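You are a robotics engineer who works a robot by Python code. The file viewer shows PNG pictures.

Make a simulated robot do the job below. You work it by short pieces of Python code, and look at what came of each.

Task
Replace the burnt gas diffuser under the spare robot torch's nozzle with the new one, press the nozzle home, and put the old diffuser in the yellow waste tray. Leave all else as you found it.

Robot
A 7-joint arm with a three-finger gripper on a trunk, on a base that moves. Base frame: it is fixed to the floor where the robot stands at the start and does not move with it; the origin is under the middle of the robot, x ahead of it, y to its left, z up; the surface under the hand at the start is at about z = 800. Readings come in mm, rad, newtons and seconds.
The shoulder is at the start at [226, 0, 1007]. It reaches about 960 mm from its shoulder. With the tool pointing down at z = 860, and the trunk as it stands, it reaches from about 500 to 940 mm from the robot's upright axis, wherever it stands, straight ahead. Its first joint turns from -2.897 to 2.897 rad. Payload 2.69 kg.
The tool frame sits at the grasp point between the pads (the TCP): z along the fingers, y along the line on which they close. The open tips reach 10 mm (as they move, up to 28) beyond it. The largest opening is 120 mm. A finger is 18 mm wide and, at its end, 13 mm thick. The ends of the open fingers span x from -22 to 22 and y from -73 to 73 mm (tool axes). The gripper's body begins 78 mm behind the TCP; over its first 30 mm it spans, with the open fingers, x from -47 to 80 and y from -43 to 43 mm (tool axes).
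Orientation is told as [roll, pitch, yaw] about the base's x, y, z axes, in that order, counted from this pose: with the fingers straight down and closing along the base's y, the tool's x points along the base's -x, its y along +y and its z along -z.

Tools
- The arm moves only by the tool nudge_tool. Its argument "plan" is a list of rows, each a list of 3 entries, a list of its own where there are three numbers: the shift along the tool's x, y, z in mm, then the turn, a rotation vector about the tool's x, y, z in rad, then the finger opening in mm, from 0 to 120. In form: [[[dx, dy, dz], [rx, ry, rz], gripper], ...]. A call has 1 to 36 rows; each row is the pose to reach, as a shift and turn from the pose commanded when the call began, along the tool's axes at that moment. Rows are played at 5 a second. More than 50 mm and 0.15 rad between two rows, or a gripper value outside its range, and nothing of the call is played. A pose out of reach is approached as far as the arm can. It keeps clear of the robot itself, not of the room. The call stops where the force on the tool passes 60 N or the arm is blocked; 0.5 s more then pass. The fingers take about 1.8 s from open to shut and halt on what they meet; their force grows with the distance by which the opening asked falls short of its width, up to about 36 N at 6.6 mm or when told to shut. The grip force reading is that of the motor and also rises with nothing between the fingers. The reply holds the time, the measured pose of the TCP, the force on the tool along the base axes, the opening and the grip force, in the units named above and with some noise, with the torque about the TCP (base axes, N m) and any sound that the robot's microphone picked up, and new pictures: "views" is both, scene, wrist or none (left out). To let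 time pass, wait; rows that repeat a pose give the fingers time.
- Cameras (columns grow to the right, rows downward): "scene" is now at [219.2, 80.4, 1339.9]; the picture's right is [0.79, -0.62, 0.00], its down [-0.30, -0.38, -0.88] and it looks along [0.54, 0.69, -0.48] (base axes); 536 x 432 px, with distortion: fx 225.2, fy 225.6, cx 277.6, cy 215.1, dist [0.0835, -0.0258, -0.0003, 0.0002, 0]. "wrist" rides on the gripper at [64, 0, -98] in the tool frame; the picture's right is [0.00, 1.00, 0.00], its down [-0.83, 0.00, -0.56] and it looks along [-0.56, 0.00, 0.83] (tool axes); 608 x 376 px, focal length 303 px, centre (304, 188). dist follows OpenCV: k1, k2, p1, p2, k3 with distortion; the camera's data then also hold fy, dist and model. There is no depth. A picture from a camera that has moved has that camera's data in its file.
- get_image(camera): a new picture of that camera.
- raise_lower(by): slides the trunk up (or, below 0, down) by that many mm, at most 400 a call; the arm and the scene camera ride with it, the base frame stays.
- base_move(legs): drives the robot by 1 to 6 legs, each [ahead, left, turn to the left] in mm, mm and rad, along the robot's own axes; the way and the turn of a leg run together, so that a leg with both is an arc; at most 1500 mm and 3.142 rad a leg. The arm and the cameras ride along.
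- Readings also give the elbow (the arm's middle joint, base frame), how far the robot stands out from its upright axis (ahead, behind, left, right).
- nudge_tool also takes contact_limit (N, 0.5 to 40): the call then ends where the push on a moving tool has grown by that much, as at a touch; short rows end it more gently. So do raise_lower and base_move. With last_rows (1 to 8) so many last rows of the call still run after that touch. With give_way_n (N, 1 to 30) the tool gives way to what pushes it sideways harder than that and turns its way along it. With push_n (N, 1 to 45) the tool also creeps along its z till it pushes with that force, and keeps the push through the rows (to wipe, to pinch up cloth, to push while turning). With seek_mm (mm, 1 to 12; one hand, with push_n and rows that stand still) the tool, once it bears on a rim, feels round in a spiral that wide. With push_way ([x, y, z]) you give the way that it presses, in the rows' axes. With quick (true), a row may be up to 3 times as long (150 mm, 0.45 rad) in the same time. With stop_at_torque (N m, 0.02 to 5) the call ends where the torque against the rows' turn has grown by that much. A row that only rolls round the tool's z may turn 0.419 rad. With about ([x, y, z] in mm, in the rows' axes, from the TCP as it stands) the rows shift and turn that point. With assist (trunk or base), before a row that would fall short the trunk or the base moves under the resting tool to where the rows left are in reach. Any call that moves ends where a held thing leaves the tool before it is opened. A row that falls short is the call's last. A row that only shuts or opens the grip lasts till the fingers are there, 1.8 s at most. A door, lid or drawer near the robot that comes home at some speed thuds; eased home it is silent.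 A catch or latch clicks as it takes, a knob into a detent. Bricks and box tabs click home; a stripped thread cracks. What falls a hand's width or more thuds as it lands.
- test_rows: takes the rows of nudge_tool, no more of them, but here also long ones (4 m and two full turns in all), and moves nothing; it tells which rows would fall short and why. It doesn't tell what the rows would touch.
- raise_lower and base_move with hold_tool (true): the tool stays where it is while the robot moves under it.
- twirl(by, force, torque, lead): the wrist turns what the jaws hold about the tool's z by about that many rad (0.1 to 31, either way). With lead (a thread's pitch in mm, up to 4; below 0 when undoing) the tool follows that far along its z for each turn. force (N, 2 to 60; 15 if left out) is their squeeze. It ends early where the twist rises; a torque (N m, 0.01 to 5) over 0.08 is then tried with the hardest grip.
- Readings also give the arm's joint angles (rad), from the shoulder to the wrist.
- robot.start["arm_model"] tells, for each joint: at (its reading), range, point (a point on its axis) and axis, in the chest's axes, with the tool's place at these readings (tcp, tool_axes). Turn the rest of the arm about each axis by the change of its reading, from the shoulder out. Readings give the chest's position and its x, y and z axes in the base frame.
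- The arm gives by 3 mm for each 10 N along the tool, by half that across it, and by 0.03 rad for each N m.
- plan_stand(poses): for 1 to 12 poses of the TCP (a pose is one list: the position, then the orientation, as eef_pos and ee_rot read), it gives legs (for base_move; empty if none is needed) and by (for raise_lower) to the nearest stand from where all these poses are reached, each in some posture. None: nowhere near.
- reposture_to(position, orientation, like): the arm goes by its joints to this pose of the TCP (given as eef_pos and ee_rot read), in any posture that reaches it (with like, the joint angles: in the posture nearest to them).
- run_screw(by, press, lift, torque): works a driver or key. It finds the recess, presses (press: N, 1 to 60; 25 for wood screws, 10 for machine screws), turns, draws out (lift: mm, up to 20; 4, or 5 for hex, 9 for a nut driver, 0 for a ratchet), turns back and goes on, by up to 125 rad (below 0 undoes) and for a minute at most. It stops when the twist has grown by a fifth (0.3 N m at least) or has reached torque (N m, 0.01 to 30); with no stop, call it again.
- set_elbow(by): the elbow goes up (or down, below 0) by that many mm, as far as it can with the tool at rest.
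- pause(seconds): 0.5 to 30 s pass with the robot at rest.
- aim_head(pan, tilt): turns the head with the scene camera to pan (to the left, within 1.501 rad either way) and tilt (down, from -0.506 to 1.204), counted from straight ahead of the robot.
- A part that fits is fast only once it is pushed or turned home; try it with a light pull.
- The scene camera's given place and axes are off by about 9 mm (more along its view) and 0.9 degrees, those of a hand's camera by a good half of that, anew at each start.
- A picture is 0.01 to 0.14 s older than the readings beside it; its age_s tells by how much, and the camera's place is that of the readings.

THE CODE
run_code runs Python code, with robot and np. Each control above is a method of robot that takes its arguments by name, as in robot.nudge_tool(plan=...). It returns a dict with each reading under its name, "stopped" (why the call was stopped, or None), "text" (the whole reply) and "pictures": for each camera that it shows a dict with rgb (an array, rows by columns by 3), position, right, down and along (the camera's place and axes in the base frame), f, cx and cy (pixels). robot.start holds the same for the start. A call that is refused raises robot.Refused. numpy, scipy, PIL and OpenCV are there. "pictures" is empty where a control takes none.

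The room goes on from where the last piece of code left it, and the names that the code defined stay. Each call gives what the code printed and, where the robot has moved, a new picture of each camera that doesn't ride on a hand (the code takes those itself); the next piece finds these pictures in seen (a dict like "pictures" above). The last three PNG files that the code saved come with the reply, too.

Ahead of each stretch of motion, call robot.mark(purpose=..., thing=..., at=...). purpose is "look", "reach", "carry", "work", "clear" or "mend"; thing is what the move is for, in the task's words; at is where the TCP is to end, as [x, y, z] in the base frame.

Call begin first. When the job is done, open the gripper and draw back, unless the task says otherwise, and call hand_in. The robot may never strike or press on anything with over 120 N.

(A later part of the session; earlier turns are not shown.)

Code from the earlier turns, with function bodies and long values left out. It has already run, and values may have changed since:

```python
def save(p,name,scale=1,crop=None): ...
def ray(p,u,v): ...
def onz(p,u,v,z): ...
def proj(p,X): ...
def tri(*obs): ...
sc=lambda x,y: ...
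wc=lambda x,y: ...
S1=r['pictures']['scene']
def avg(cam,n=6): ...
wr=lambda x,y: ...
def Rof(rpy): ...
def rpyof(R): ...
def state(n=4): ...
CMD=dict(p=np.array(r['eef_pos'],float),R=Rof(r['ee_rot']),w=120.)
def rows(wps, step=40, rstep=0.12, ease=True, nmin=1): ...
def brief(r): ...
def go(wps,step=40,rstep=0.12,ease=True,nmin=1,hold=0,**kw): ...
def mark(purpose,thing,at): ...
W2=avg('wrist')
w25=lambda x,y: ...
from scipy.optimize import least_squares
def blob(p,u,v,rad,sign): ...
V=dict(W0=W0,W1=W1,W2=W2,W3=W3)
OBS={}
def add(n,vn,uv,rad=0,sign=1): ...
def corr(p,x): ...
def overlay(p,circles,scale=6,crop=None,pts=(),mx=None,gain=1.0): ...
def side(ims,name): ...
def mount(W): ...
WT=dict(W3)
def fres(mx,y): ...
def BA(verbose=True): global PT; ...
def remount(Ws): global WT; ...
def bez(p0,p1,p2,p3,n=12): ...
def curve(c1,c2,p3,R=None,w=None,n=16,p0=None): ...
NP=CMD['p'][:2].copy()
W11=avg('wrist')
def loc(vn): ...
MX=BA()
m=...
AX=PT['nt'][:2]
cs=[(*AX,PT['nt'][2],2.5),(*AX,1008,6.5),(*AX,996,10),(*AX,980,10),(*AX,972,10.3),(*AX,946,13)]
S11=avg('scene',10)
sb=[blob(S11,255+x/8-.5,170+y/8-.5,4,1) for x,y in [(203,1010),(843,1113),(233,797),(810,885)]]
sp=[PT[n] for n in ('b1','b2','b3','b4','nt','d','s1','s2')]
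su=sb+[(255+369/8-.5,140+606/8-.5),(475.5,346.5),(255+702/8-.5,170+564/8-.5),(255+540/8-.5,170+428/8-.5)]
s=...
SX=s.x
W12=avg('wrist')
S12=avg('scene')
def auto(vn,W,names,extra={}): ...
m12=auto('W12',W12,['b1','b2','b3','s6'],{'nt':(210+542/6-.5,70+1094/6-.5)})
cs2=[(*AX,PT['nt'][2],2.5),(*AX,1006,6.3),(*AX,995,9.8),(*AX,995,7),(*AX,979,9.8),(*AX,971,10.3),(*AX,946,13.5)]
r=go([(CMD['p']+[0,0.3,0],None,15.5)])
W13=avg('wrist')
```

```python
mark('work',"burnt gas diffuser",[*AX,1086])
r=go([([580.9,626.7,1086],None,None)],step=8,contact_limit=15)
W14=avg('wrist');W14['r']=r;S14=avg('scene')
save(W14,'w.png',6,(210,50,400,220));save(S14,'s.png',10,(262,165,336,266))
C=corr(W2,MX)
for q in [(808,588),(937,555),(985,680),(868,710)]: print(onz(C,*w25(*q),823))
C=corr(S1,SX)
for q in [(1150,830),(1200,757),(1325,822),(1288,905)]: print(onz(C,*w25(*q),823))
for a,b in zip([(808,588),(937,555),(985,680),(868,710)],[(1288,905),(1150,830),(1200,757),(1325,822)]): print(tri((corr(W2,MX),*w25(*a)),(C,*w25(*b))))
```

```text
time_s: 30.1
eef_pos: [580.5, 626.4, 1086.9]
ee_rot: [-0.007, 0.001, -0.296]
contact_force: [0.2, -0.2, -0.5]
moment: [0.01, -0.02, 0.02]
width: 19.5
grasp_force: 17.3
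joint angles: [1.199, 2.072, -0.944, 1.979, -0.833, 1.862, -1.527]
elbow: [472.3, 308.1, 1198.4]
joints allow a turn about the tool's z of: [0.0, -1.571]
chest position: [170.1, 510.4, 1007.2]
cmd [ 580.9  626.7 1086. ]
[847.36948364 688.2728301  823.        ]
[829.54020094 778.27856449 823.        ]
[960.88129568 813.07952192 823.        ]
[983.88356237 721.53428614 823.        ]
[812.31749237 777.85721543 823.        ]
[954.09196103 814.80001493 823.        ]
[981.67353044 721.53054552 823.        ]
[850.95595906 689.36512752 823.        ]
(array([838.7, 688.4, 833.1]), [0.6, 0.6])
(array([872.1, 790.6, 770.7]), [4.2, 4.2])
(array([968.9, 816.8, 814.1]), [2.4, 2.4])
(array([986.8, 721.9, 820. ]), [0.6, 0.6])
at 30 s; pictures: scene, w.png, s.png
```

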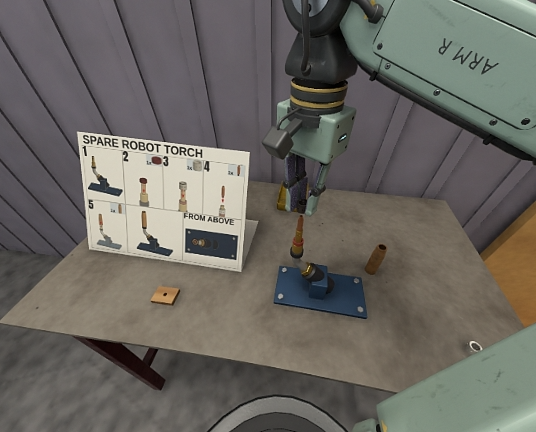

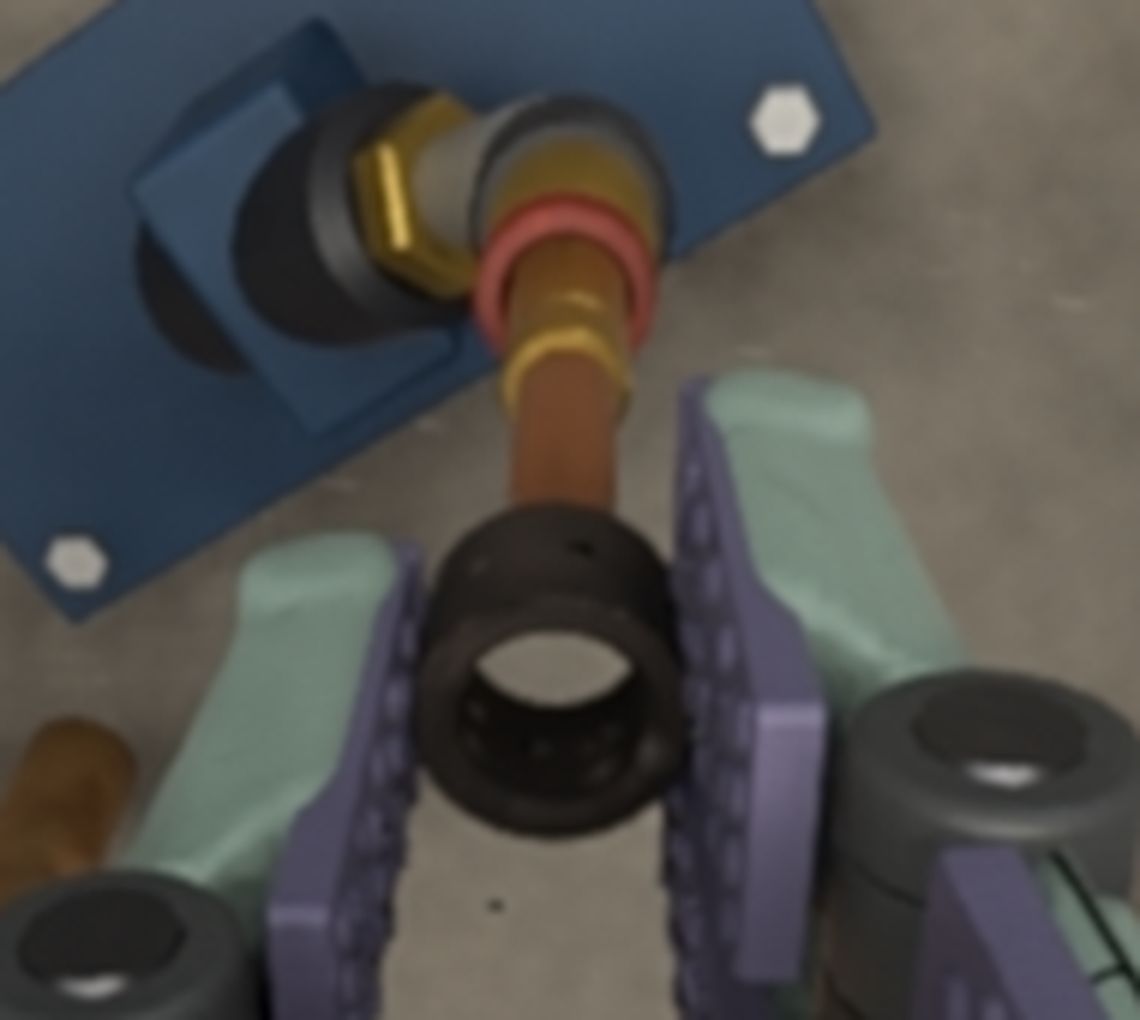

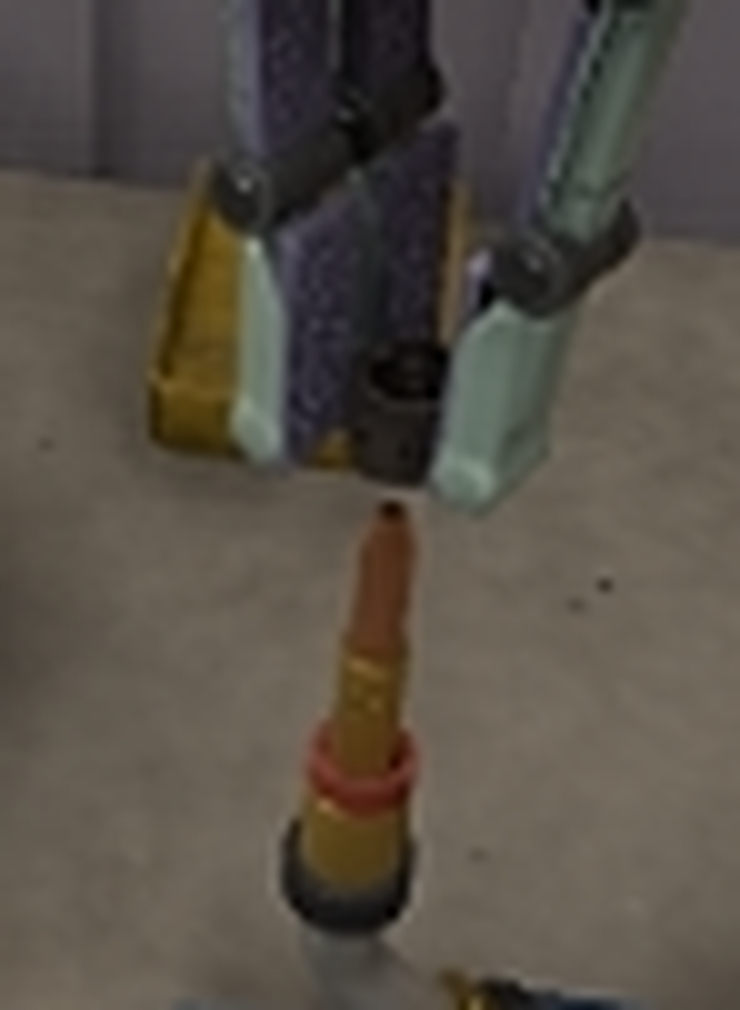

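```python
TP=np.array([896,742.])
wp=curve([720,660,1095],[*TP,1010],[*TP,866],Rof([0,0,0.1]))
print(robot.test_rows(plan=rows(wp+[([*TP,828],None,None)])[0])['text'])
mark('carry',"old diffuser to the yellow waste tray",[*TP,831])
r=go(wp)
W15=avg('wrist');W15['r']=r
save(W15,'w.png',2)
```

```text
every row is in reach
time_s: 33.1
eef_pos: [895.9, 742.9, 866.5]
ee_rot: [-0.002, 0.003, 0.099]
contact_force: [0.4, 0.2, -0.8]
moment: [0.01, 0.01, -0.05]
width: 19.5
grasp_force: 17.2
joint angles: [0.438, 1.731, -1.571, 0.974, -1.436, 1.663, -2.435]
elbow: [623.5, 509.1, 1067.7]
joints allow a turn about the tool's z of: [5.411, -0.524]
chest position: [170.2, 510.4, 1007.0]
cmd [896. 742. 866.]
at 33 s; pictures: scene, w.png
```

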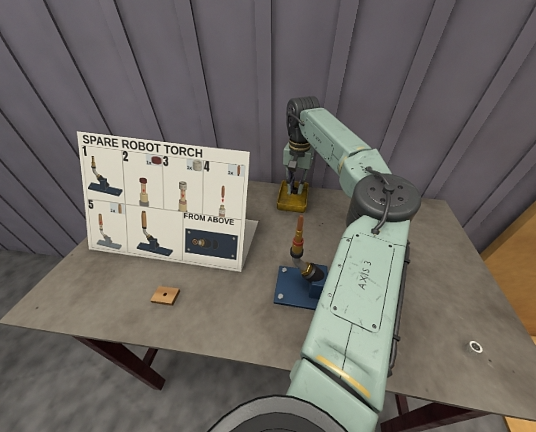

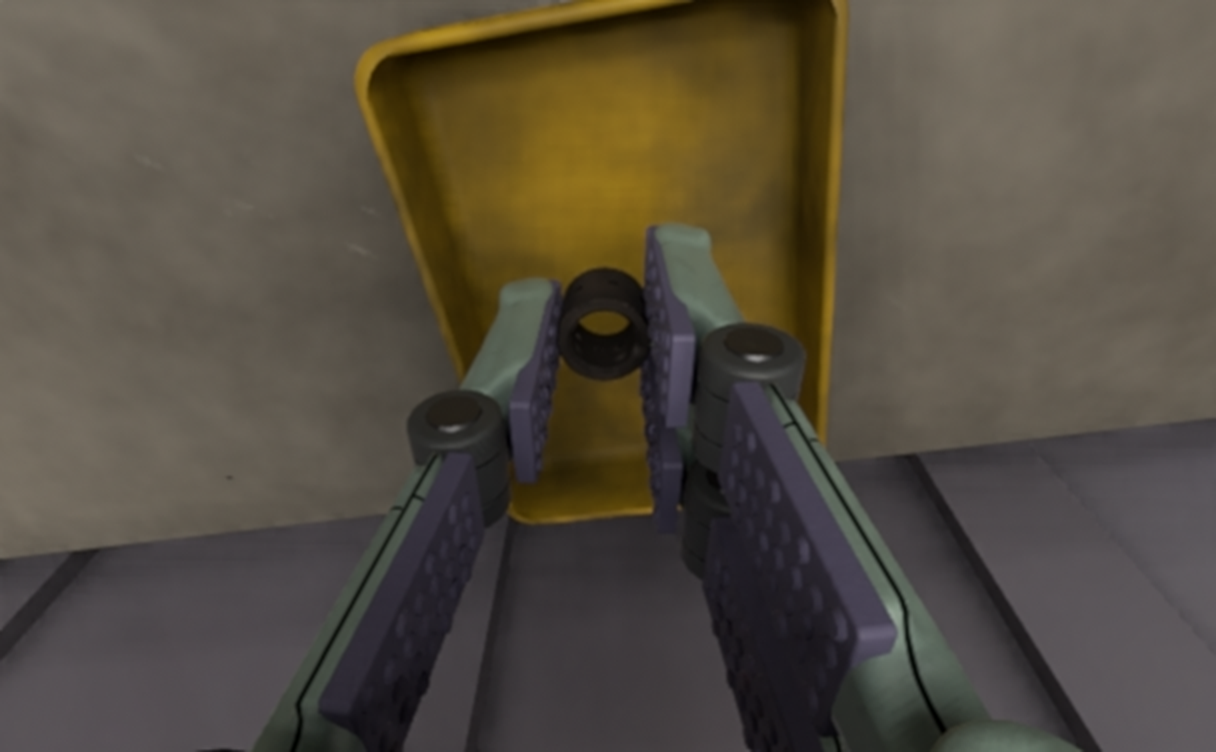

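```python
def go(wps,step=40,rstep=0.12,ease=True,nmin=1,hold=0,**kw):
    pl,e=rows(wps,step,rstep,ease,nmin);pl=pl+[pl[-1]]*hold;p0=CMD['p'].copy()
    r=robot.nudge_tool(plan=pl,**kw)
    CMD.update(p=e[0],R=e[1],w=e[2])
    if r['stopped']:
        m=np.array(r['eef_pos'],float);d=e[0]-p0
        if len(wps)==1 and np.linalg.norm(d)>1 and 'line' in r['stopped']:
            d/=np.linalg.norm(d);m=p0+d*((m-p0)@d)
        CMD.update(p=m)
    brief(r);print('cmd',CMD['p'].round(1));return r
r=go([([*TP,828],None,None)],step=4,contact_limit=3)
if r['eef_pos'][2]<836:
    mark('clear',"old diffuser",[*TP,900])
    r=go([(CMD['p'],None,36)])
W16=avg('wrist');W16['r']=r
save(W16,'w.png',2)
DP=PT['d'][:2].copy()
for yaw in (-0.6,-0.9):
    wp=curve([*TP,1060],[700,330,1080],[*DP,895],Rof([0,0,yaw]),40)
    print(robot.test_rows(plan=rows(wp+[([*DP,826],None,None)])[0])['text'])
print(np.array([w[0] for w in wp]).round())
```

```text
time_s: 35.9
eef_pos: [895.6, 741.1, 832.6]
ee_rot: [-0.002, 0.004, 0.097]
contact_force: [0.4, -0.5, 0.9]
moment: [0.0, 0.0, 0.0]
width: 19.5
grasp_force: 17.2
joint angles: [0.45, 1.689, -1.593, 1.002, -1.459, 1.618, -2.423]
elbow: [625.9, 502.5, 1049.1]
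joints allow a turn about the tool's z of: [5.411, -0.524]
chest position: [170.1, 510.4, 1006.9]
stopped in row 11: the force on the tool changed by as much as was asked; the commanded pose now lies on the row's line, as far along as the tool got
cmd [896.  742.  832.6]
time_s: 36.4
eef_pos: [895.6, 741.1, 832.6]
ee_rot: [-0.002, 0.004, 0.099]
contact_force: [0.1, -1.3, 0.7]
mean force: [0.09, -0.11, 0.03]
moment: [0.03, 0.0, 0.04]
width: 35.5
grasp_force: 0.1
joint angles: [0.45, 1.688, -1.593, 1.002, -1.459, 1.618, -2.423]
elbow: [625.9, 502.5, 1049.1]
joints allow a turn about the tool's z of: [5.411, -0.524]
chest position: [170.2, 510.4, 1006.9]
cmd [896.  742.  832.6]
every row is in reach
every row is in reach
[[ 894.  737.  873.]
 [ 887.  724.  908.]
 [ 877.  703.  939.]
 [ 864.  676.  964.]
 [ 848.  644.  985.]
 [ 829.  608. 1001.]
 [ 809.  568. 1012.]
 [ 786.  527. 1018.]
 [ 763.  484. 1020.]
 [ 739.  442. 1017.]
 [ 715.  401. 1008.]
 [ 691.  362.  995.]
 [ 668.  327.  977.]
 [ 646.  297.  955.]
 [ 626.  272.  927.]
 [ 607.  254.  895.]]
at 36 s; pictures: scene, w.png
```

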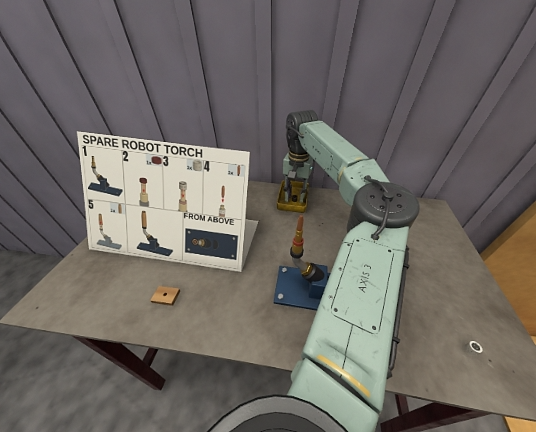

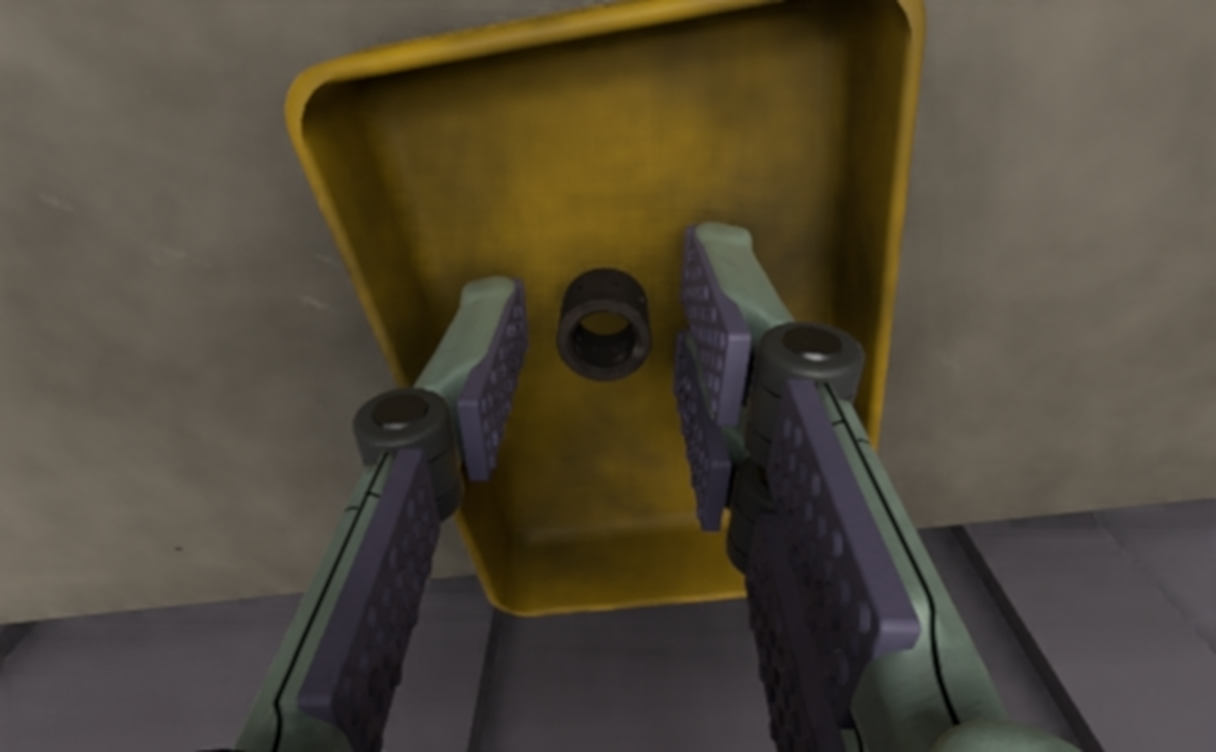

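```python
mark('reach',"new gas diffuser",[*DP,828])
RN=Rof([0,0,-0.7])
wp=[([*TP,862],None,None)]+curve([*TP,1040],[670,310,1060],[*DP,872],RN,40,p0=[*TP,862])
r=go(wp)
W17=avg('wrist');W17['r']=r
save(W17,'w.png',2)
overlay(W17,[(*DP,814.5,9.8),(*DP,814.5,7),(*DP,798.5,9.8)],10).save('o.png')
```

```text
time_s: 40.6
eef_pos: [606.2, 253.8, 872.0]
ee_rot: [0.005, 0.0, -0.703]
contact_force: [-0.5, -0.3, -0.2]
moment: [-0.01, -0.02, -0.01]
width: 38.9
grasp_force: 0.1
joint angles: [1.962, 1.7, -1.388, 1.984, -1.374, 1.681, -2.133]
elbow: [256.5, 178.1, 1061.1]
joints allow a turn about the tool's z of: [2.443, -0.873]
chest position: [170.1, 510.4, 1007.2]
cmd [607.2 254.2 872. ]
at 41 s; pictures: scene, w.png, o.png
```

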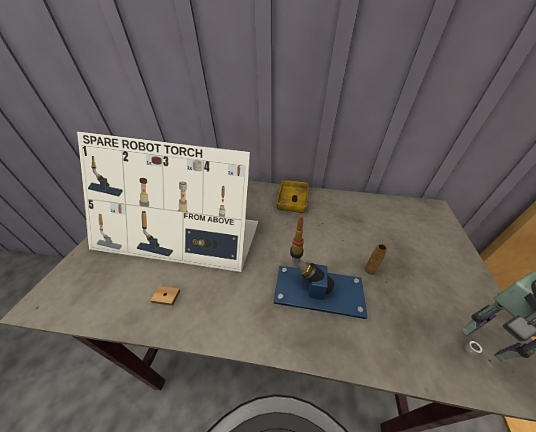

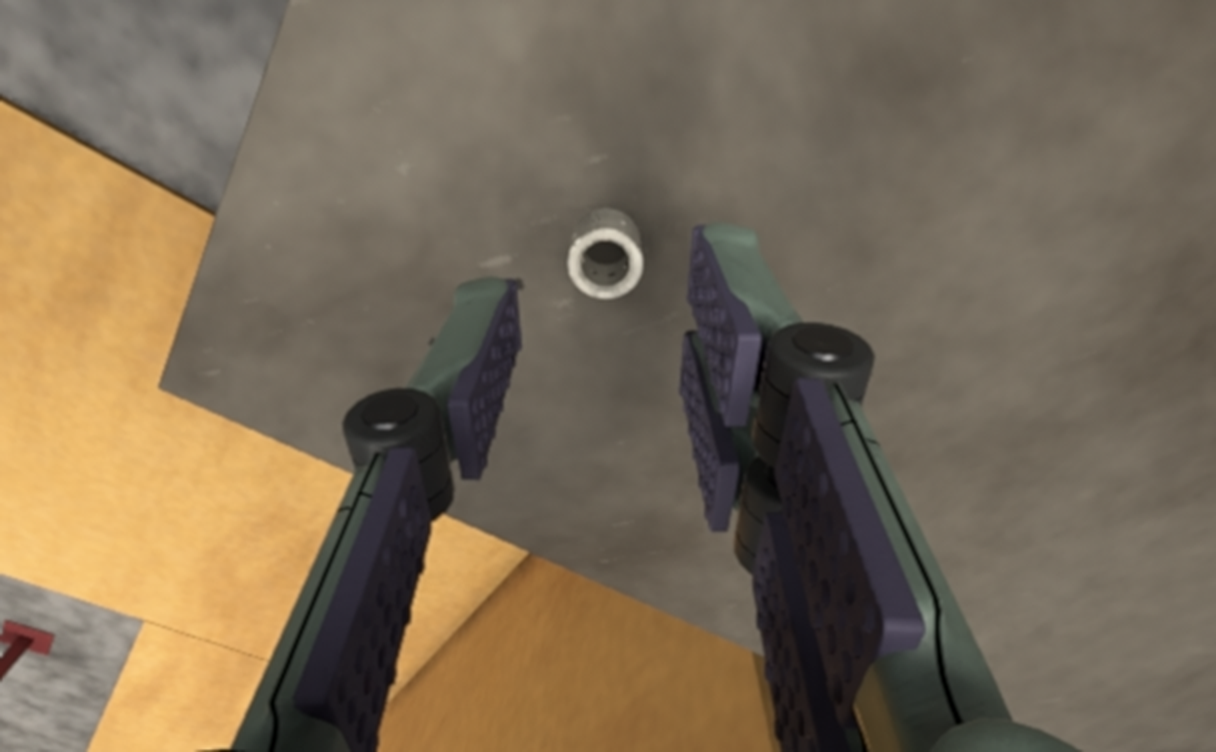

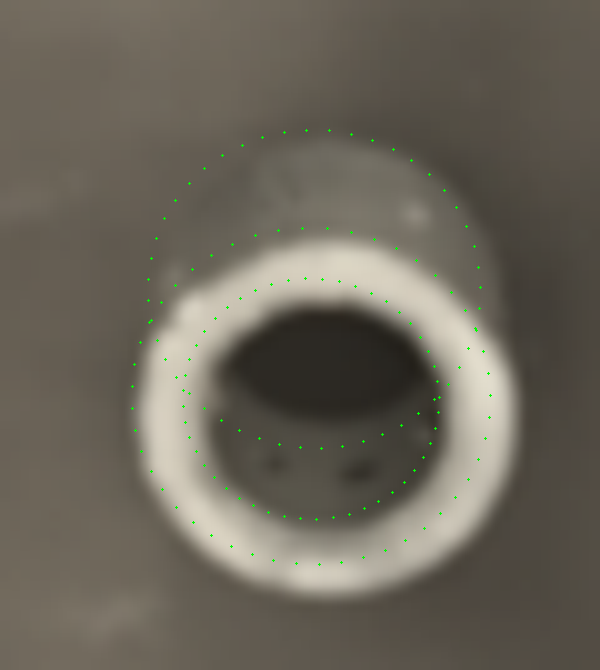

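```python
c=onz(corr(W17,MX),*wc(605.7,263),815);print(c)
ct=onz(corr(WT,MX),*wc(605.7,263),57);c2=np.array(r['eef_pos'])+Rof(r['ee_rot'])@ct;print(ct,c2)
DP=((c+c2)/2)[:2]
r=go([([DP[0]+0.4,DP[1]+0.1,828.5],None,34)],step=15)
W18=avg('wrist');W18['r']=r
side([overlay(dict(WT,rgb=W['rgb']),[(0,0,13,9.8),(0,0,13,7),(0,0,29.5,9.8)],7,crop=(240,105,365,215),gain=1.3) for W in (W18,W16)],'o.png')
```

```text
[608.23121128 254.5356237  815.        ]
[-1.28246169  0.21392999 57.        ] [607.50095823 253.35151036 815.00178214]
time_s: 41.8
eef_pos: [608.3, 254.3, 828.2]
ee_rot: [0.003, 0.001, -0.701]
contact_force: [0.2, -0.5, 0.5]
moment: [0.0, -0.02, 0.01]
width: 33.6
grasp_force: 0.1
joint angles: [1.963, 1.649, -1.47, 2.007, -1.454, 1.628, -2.128]
elbow: [253.2, 173.6, 1038.9]
joints allow a turn about the tool's z of: [4.189, -0.873]
chest position: [170.2, 510.4, 1007.2]
cmd [608.3 254.  828.5]
at 42 s; pictures: scene, o.png
```

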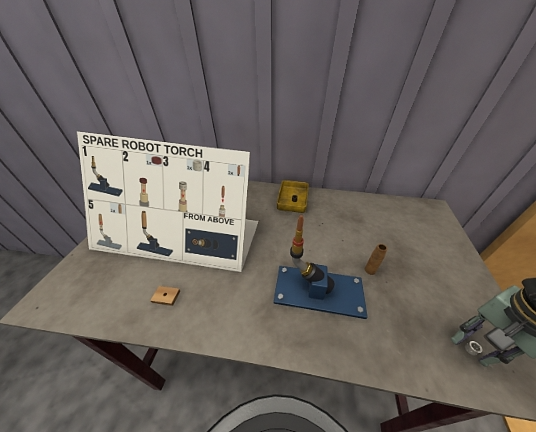

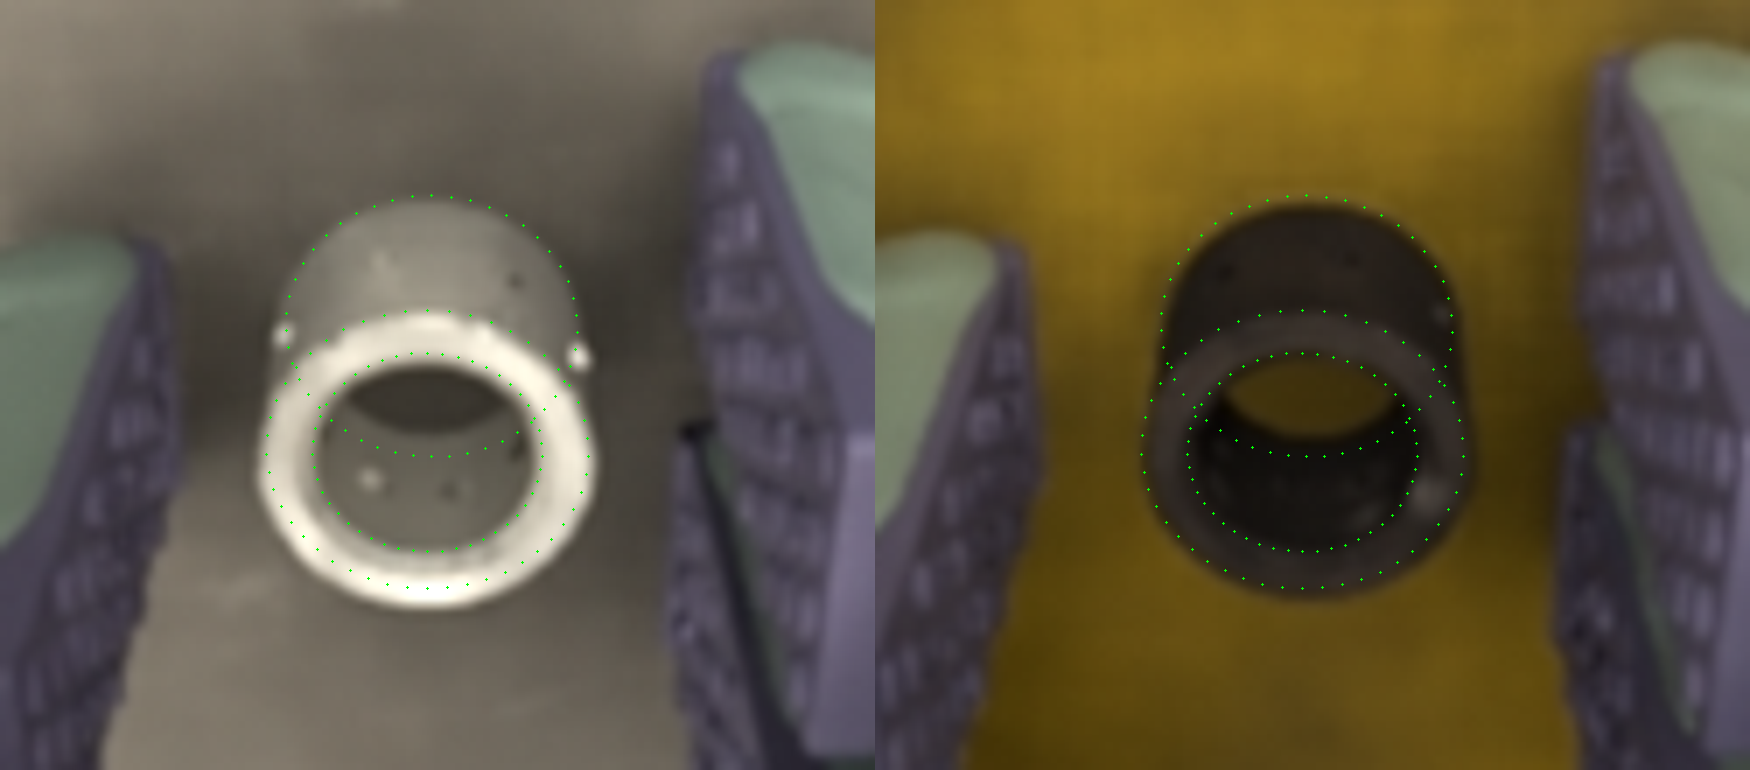

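```python
r=go([(CMD['p'],None,15.5)])
W19=avg('wrist');W19['r']=r
if 18.5<r['width']<21.5:
    mark('carry',"new gas diffuser",[*AX,1008])
    RT=Rof([0.002,0.001,-0.297])
    wp=curve([*DP,1020],[590,490,1112],[580.8,627.2,1084],RT)
    print(np.array([w[0] for w in wp]).round()[-5:])
    r=go(wp,step=36)
W20=avg('wrist');W20['r']=r;S20=avg('scene')
side([overlay(dict(WT,rgb=W['rgb']),[(0,0,13,9.8),(0,0,13,7),(0,0,29.5,9.8)],6,crop=(250,55,355,215),gain=1.3) for W in (W19,W20,W14)],'o.png')
save(S20,'s.png',10,(262,165,336,266))
auto('W14',W14,['b1','b2','b3','b4','s1','s4','s6']);auto('W20',W20,['b1','b2','b3','b4','s1','s4','s6'])
```

```text
time_s: 42.8
eef_pos: [608.3, 254.4, 828.3]
ee_rot: [0.002, -0.002, -0.7]
contact_force: [0.0, 0.5, 0.7]
mean force: [0.04, 0.06, -0.15]
moment: [0.0, 0.0, -0.01]
width: 19.5
grasp_force: 17.0
joint angles: [1.963, 1.649, -1.47, 2.011, -1.456, 1.627, -2.126]
elbow: [253.2, 173.6, 1038.9]
joints allow a turn about the tool's z of: [4.189, -0.873]
chest position: [170.2, 510.4, 1007.2]
cmd [608.3 254.  828.5]
[[ 589.  511. 1083.]
 [ 587.  542. 1087.]
 [ 585.  572. 1089.]
 [ 583.  600. 1088.]
 [ 581.  627. 1084.]]
time_s: 46.5
eef_pos: [580.6, 627.2, 1083.9]
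ee_rot: [0.004, 0.0, -0.297]
contact_force: [0.1, -0.1, -0.2]
moment: [0.03, 0.01, 0.04]
width: 19.5
grasp_force: 16.5
joint angles: [1.206, 2.073, -0.948, 1.986, -0.833, 1.845, -1.531]
elbow: [471.3, 303.9, 1197.0]
joints allow a turn about the tool's z of: [0.0, -1.571]
chest position: [170.2, 510.3, 1006.8]
cmd [ 580.8  627.2 1084. ]
W14 tcp [ 580.2  626.9 1086.1] [-0.006   0.001  -0.2952] read [580.5, 626.4, 1086.9] [-0.007, 0.001, -0.296] d [ 0.1793 -0.0191 -0.1761 -0.0007 -0.      0.0002] cost 0.6
W20 tcp [ 581.1  627.8 1084. ] [ 0.0036  0.002  -0.2959] read [580.6, 627.2, 1083.9] [0.004, 0.0, -0.297] d [ 0.042  -0.1806  0.2426  0.0015 -0.0002  0.0007] cost 1.3
at 46 s; pictures: scene, o.png, s.png
```

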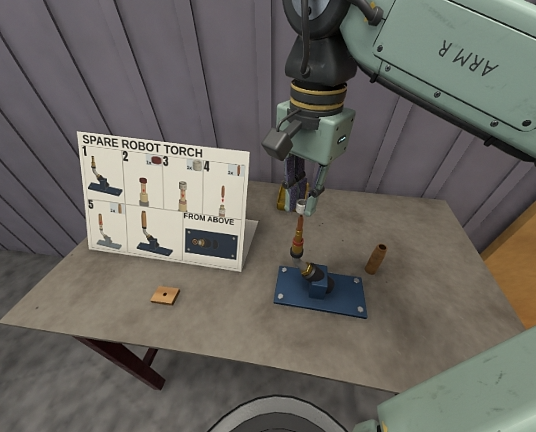

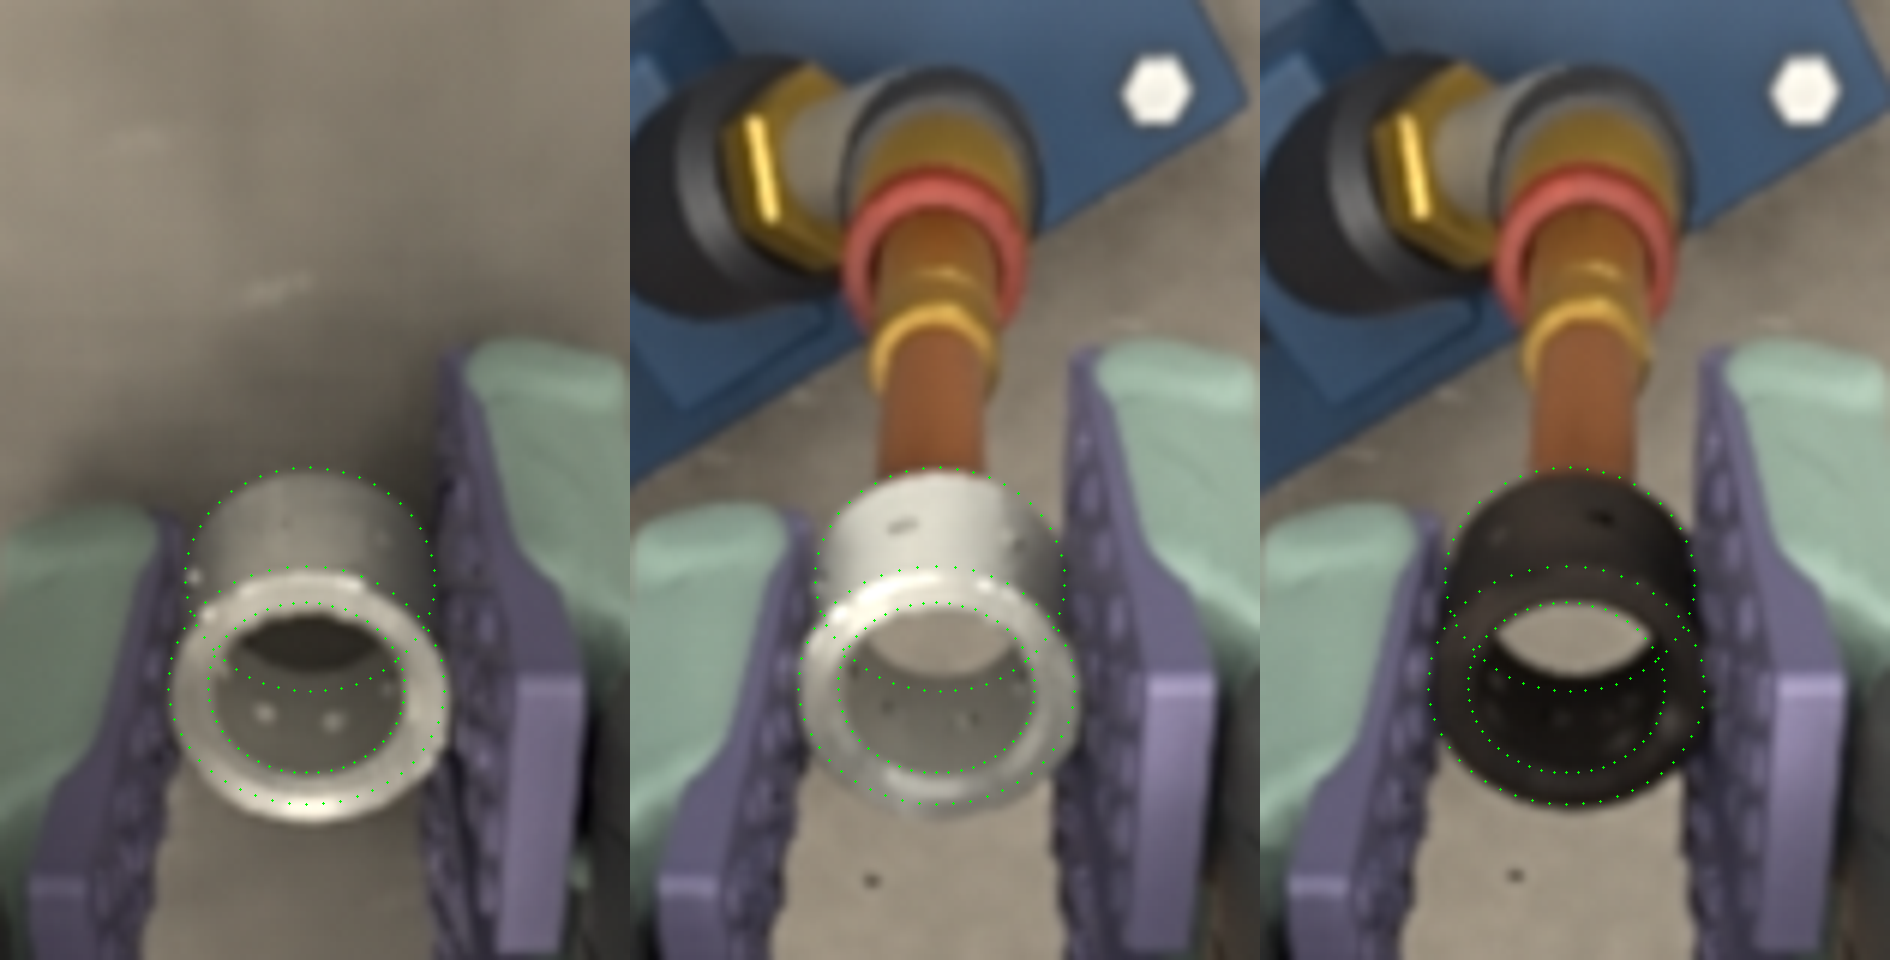

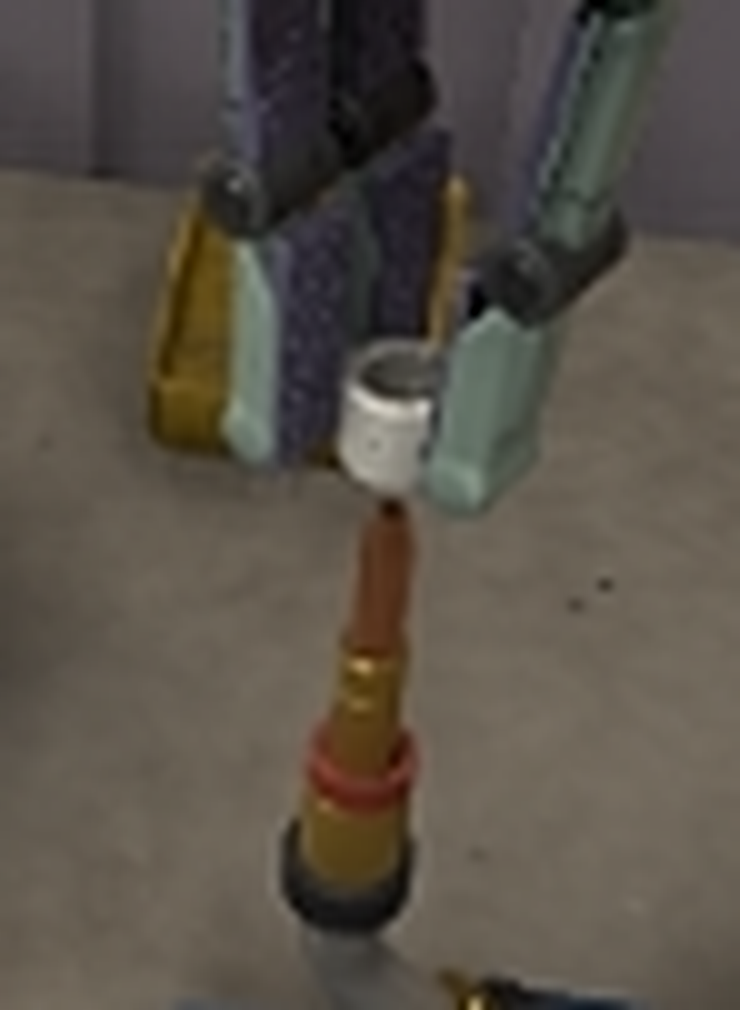

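```python
r=go([([580.3,626.4,1076],None,None),([580.3,626.4,1042],None,None)],step=5,ease=False,contact_limit=4)
W21=avg('wrist');W21['r']=r
m=auto('W21',W21,['b1','b2','b3','b4','s6'])
side([overlay(W21,[(*AX,1042.1,2.5),(*AX,1006,6.3),(*AX,1029.5,10)],8,crop=(250,65,355,215),gain=1.2,mx=m)],'o.png')
```

```text
time_s: 48.8
eef_pos: [580.0, 626.9, 1042.2]
ee_rot: [0.002, 0.0, -0.297]
contact_force: [0.8, 0.1, -0.5]
moment: [0.02, -0.01, 0.0]
width: 19.5
grasp_force: 16.7
joint angles: [1.216, 2.016, -1.0, 2.087, -0.888, 1.782, -1.504]
elbow: [471.4, 295.9, 1180.1]
joints allow a turn about the tool's z of: [0.175, -1.571]
chest position: [170.2, 510.5, 1006.8]
cmd [ 580.3  626.4 1042. ]
W21 tcp [ 579.6  627.4 1041.8] [ 0.003   0.001  -0.2963] read [580.0, 626.9, 1042.2] [0.002, 0.0, -0.297] d [-0.7456 -0.2852 -1.0837  0.0011 -0.0001  0.0007] cost 1.2
at 49 s; pictures: scene, o.png
```

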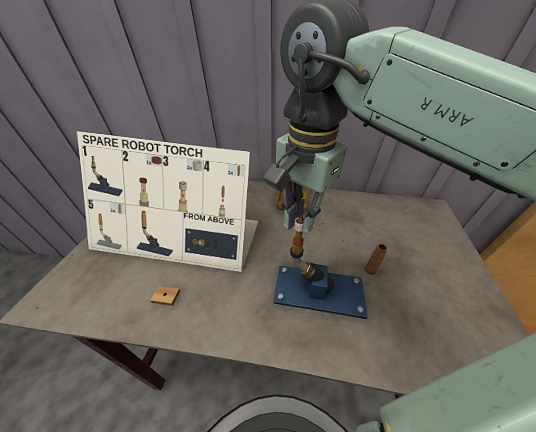

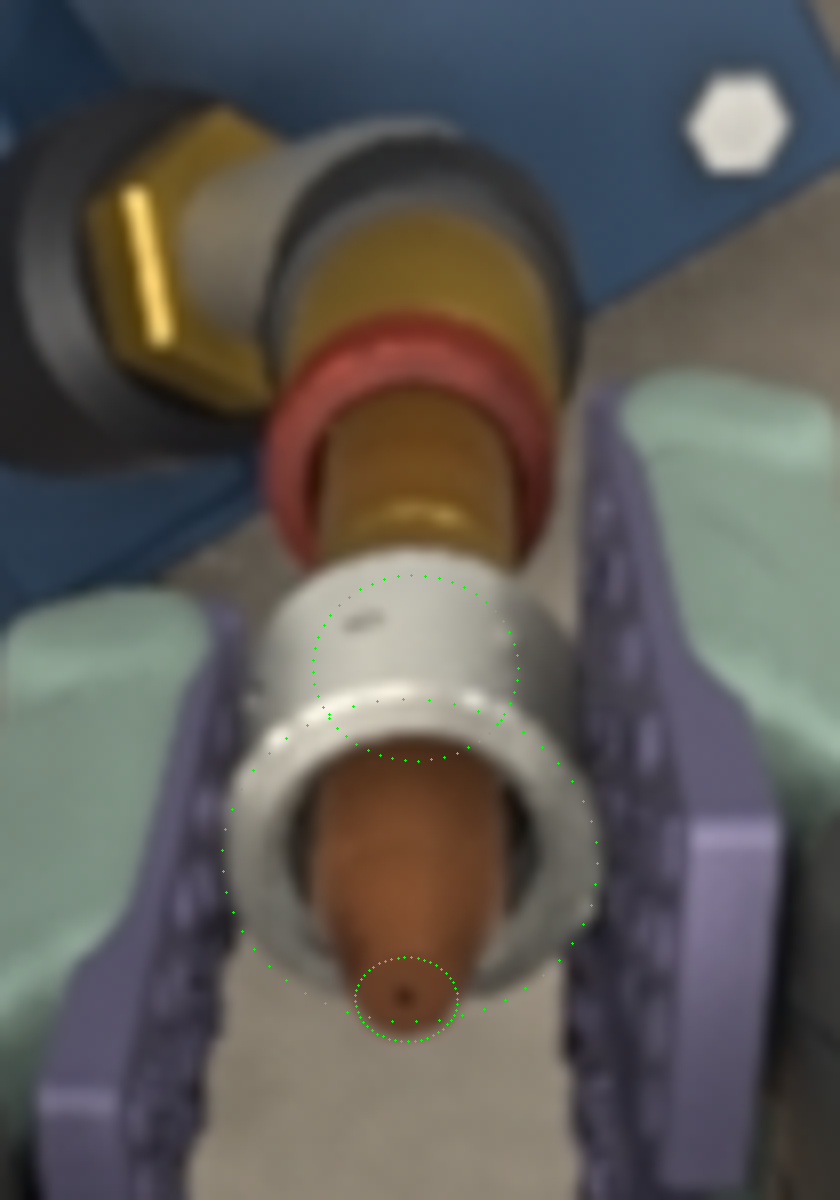

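```python
r=go([([580.8,626.2,1039],None,None),([580.8,626.2,1004],None,None)],step=3,ease=False,contact_limit=4)
if r['stopped']: CMD['p']=np.array([580.8,626.2,r['eef_pos'][2]])
W22=avg('wrist');W22['r']=r
m=auto('W22',W22,['b1','b2','b3','s6'])
side([overlay(W22,[(*AX,1042.1,2.5),(*AX,995,10)],6,crop=(250,65,355,270),gain=1.2,mx=m),overlay(W13,[],6,crop=(250,65,355,270),gain=1.2)],'o.png')
```

```text
time_s: 52.1
eef_pos: [581.2, 627.3, 1006.7]
ee_rot: [0.002, 0.0, -0.294]
contact_force: [0.5, 0.5, 0.9]
moment: [0.01, 0.03, -0.02]
width: 19.5
grasp_force: 16.9
joint angles: [1.229, 1.984, -1.059, 2.159, -0.941, 1.719, -1.496]
elbow: [476.4, 288.3, 1167.4]
joints allow a turn about the tool's z of: [0.349, -1.571]
chest position: [170.1, 510.4, 1006.9]
stopped in row 13: the force on the tool changed by as much as was asked; the commanded pose now lies on the row's line, as far along as the tool got
cmd [ 581.2  627.3 1006.7]
W22 tcp [ 580.3  626.3 1006.9] [ 0.0049  0.0018 -0.2963] read [581.2, 627.3, 1006.7] [0.002, 0.0, -0.294] d [-0.0847 -0.4709  0.1034  0.0012  0.0003  0.0006] cost 0.3
at 52 s; pictures: scene, o.png
```

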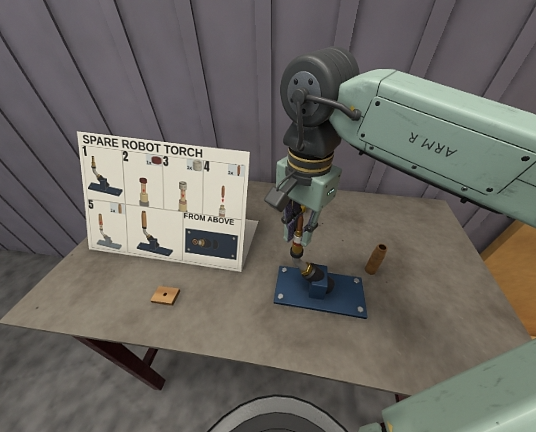

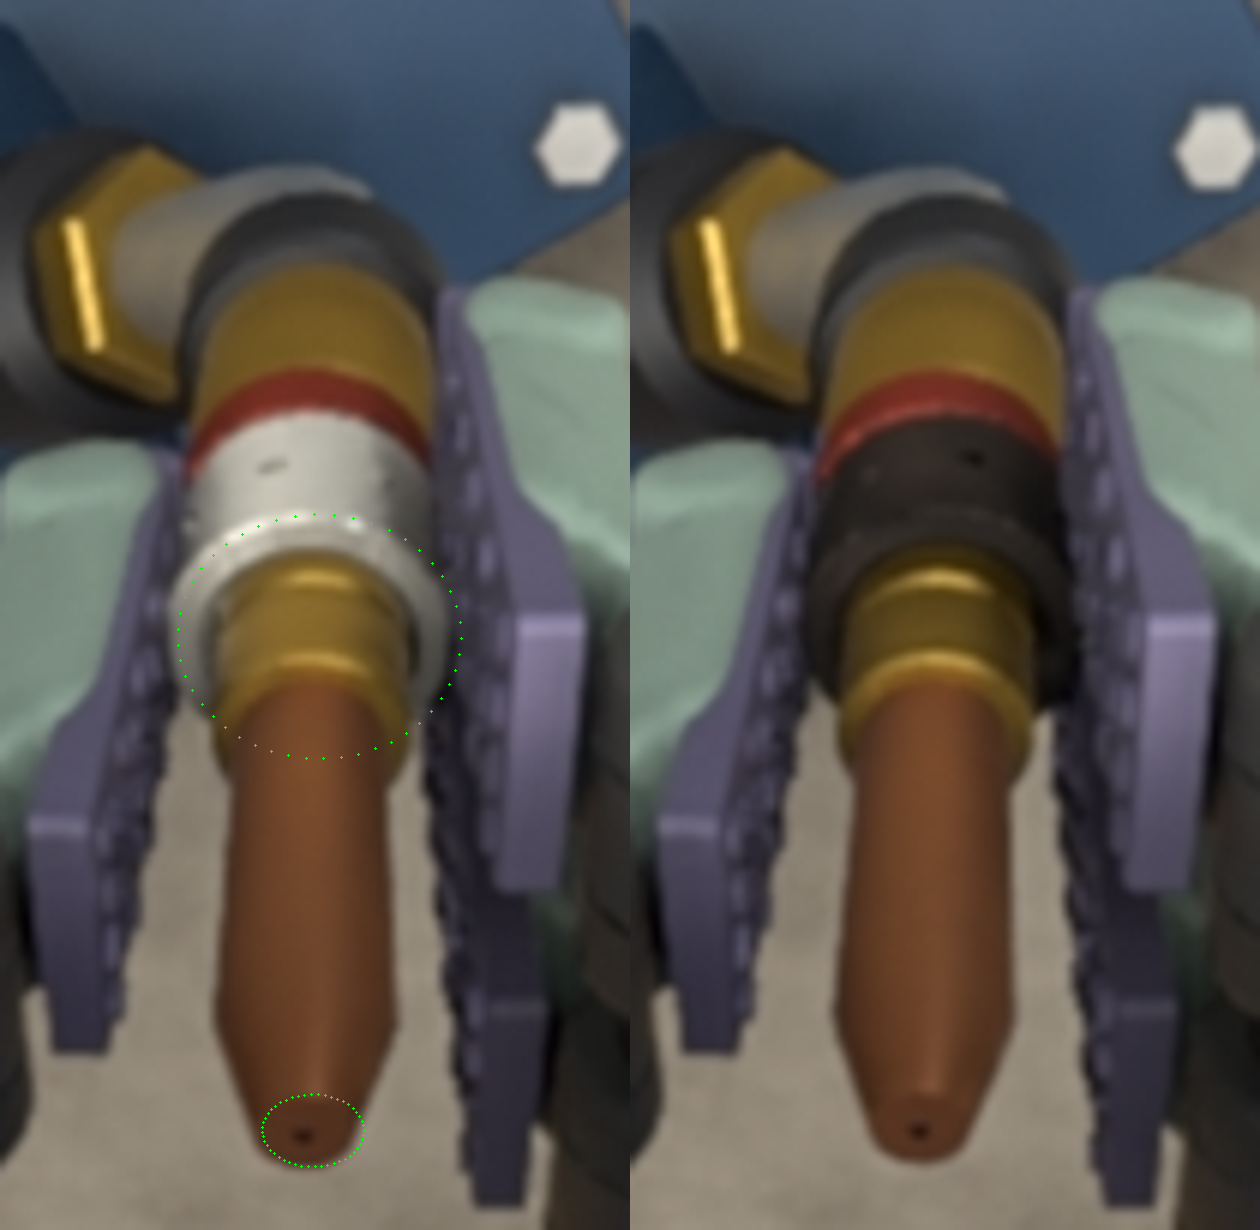

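```python
fw=-CMD['R'][:,0]*[1,1,0]
p1=CMD['p']+42*fw+[0,0,8]
mark('clear',"new gas diffuser",p1)
r=go([(CMD['p'],None,48)])
W23=avg('wrist');W23['r']=r
mark('reach',"spare robot torch's nozzle",[*NP,852.5])
RT=Rof([0,0,-0.297])
wp=[(p1,None,None)]+curve(p1+60*fw+[0,0,8],[NP[0],NP[1]+40,1010],[*NP,938],RT,48,p0=p1)
r=go(wp,step=32)
W24=avg('wrist');W24['r']=r;S24=avg('scene')
side([overlay(W23,[],5,crop=(230,65,375,270)),overlay(W24,[(*NP,894.5,11),(*NP,798.5,14)],8)],'o.png')
save(S24,'s.png',8,(270,170,420,290))
```

```text
time_s: 52.9
eef_pos: [581.2, 627.3, 1006.6]
ee_rot: [0.002, 0.0, -0.294]
contact_force: [-0.7, 0.8, -0.7]
mean force: [0.02, -0.13, 0.26]
moment: [-0.01, -0.03, 0.0]
width: 47.6
grasp_force: 0.0
joint angles: [1.229, 1.984, -1.059, 2.159, -0.941, 1.719, -1.494]
elbow: [476.4, 288.3, 1167.4]
joints allow a turn about the tool's z of: [0.349, -1.571]
chest position: [170.2, 510.4, 1006.9]
cmd [ 580.8  626.2 1006.7]
time_s: 55.2
eef_pos: [713.3, 456.8, 937.7]
ee_rot: [0.004, 0.002, -0.294]
contact_force: [-0.1, 0.5, -0.4]
moment: [-0.01, 0.02, 0.03]
width: 47.6
grasp_force: 0.1
joint angles: [1.421, 1.829, -1.318, 1.873, -1.243, 1.724, -2.073]
elbow: [437.8, 236.0, 1106.8]
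joints allow a turn about the tool's z of: [1.222, -0.873]
chest position: [171.1, 509.1, 1006.2]
cmd [714.2 457.3 938. ]
at 55 s; pictures: scene, o.png, s.png
```

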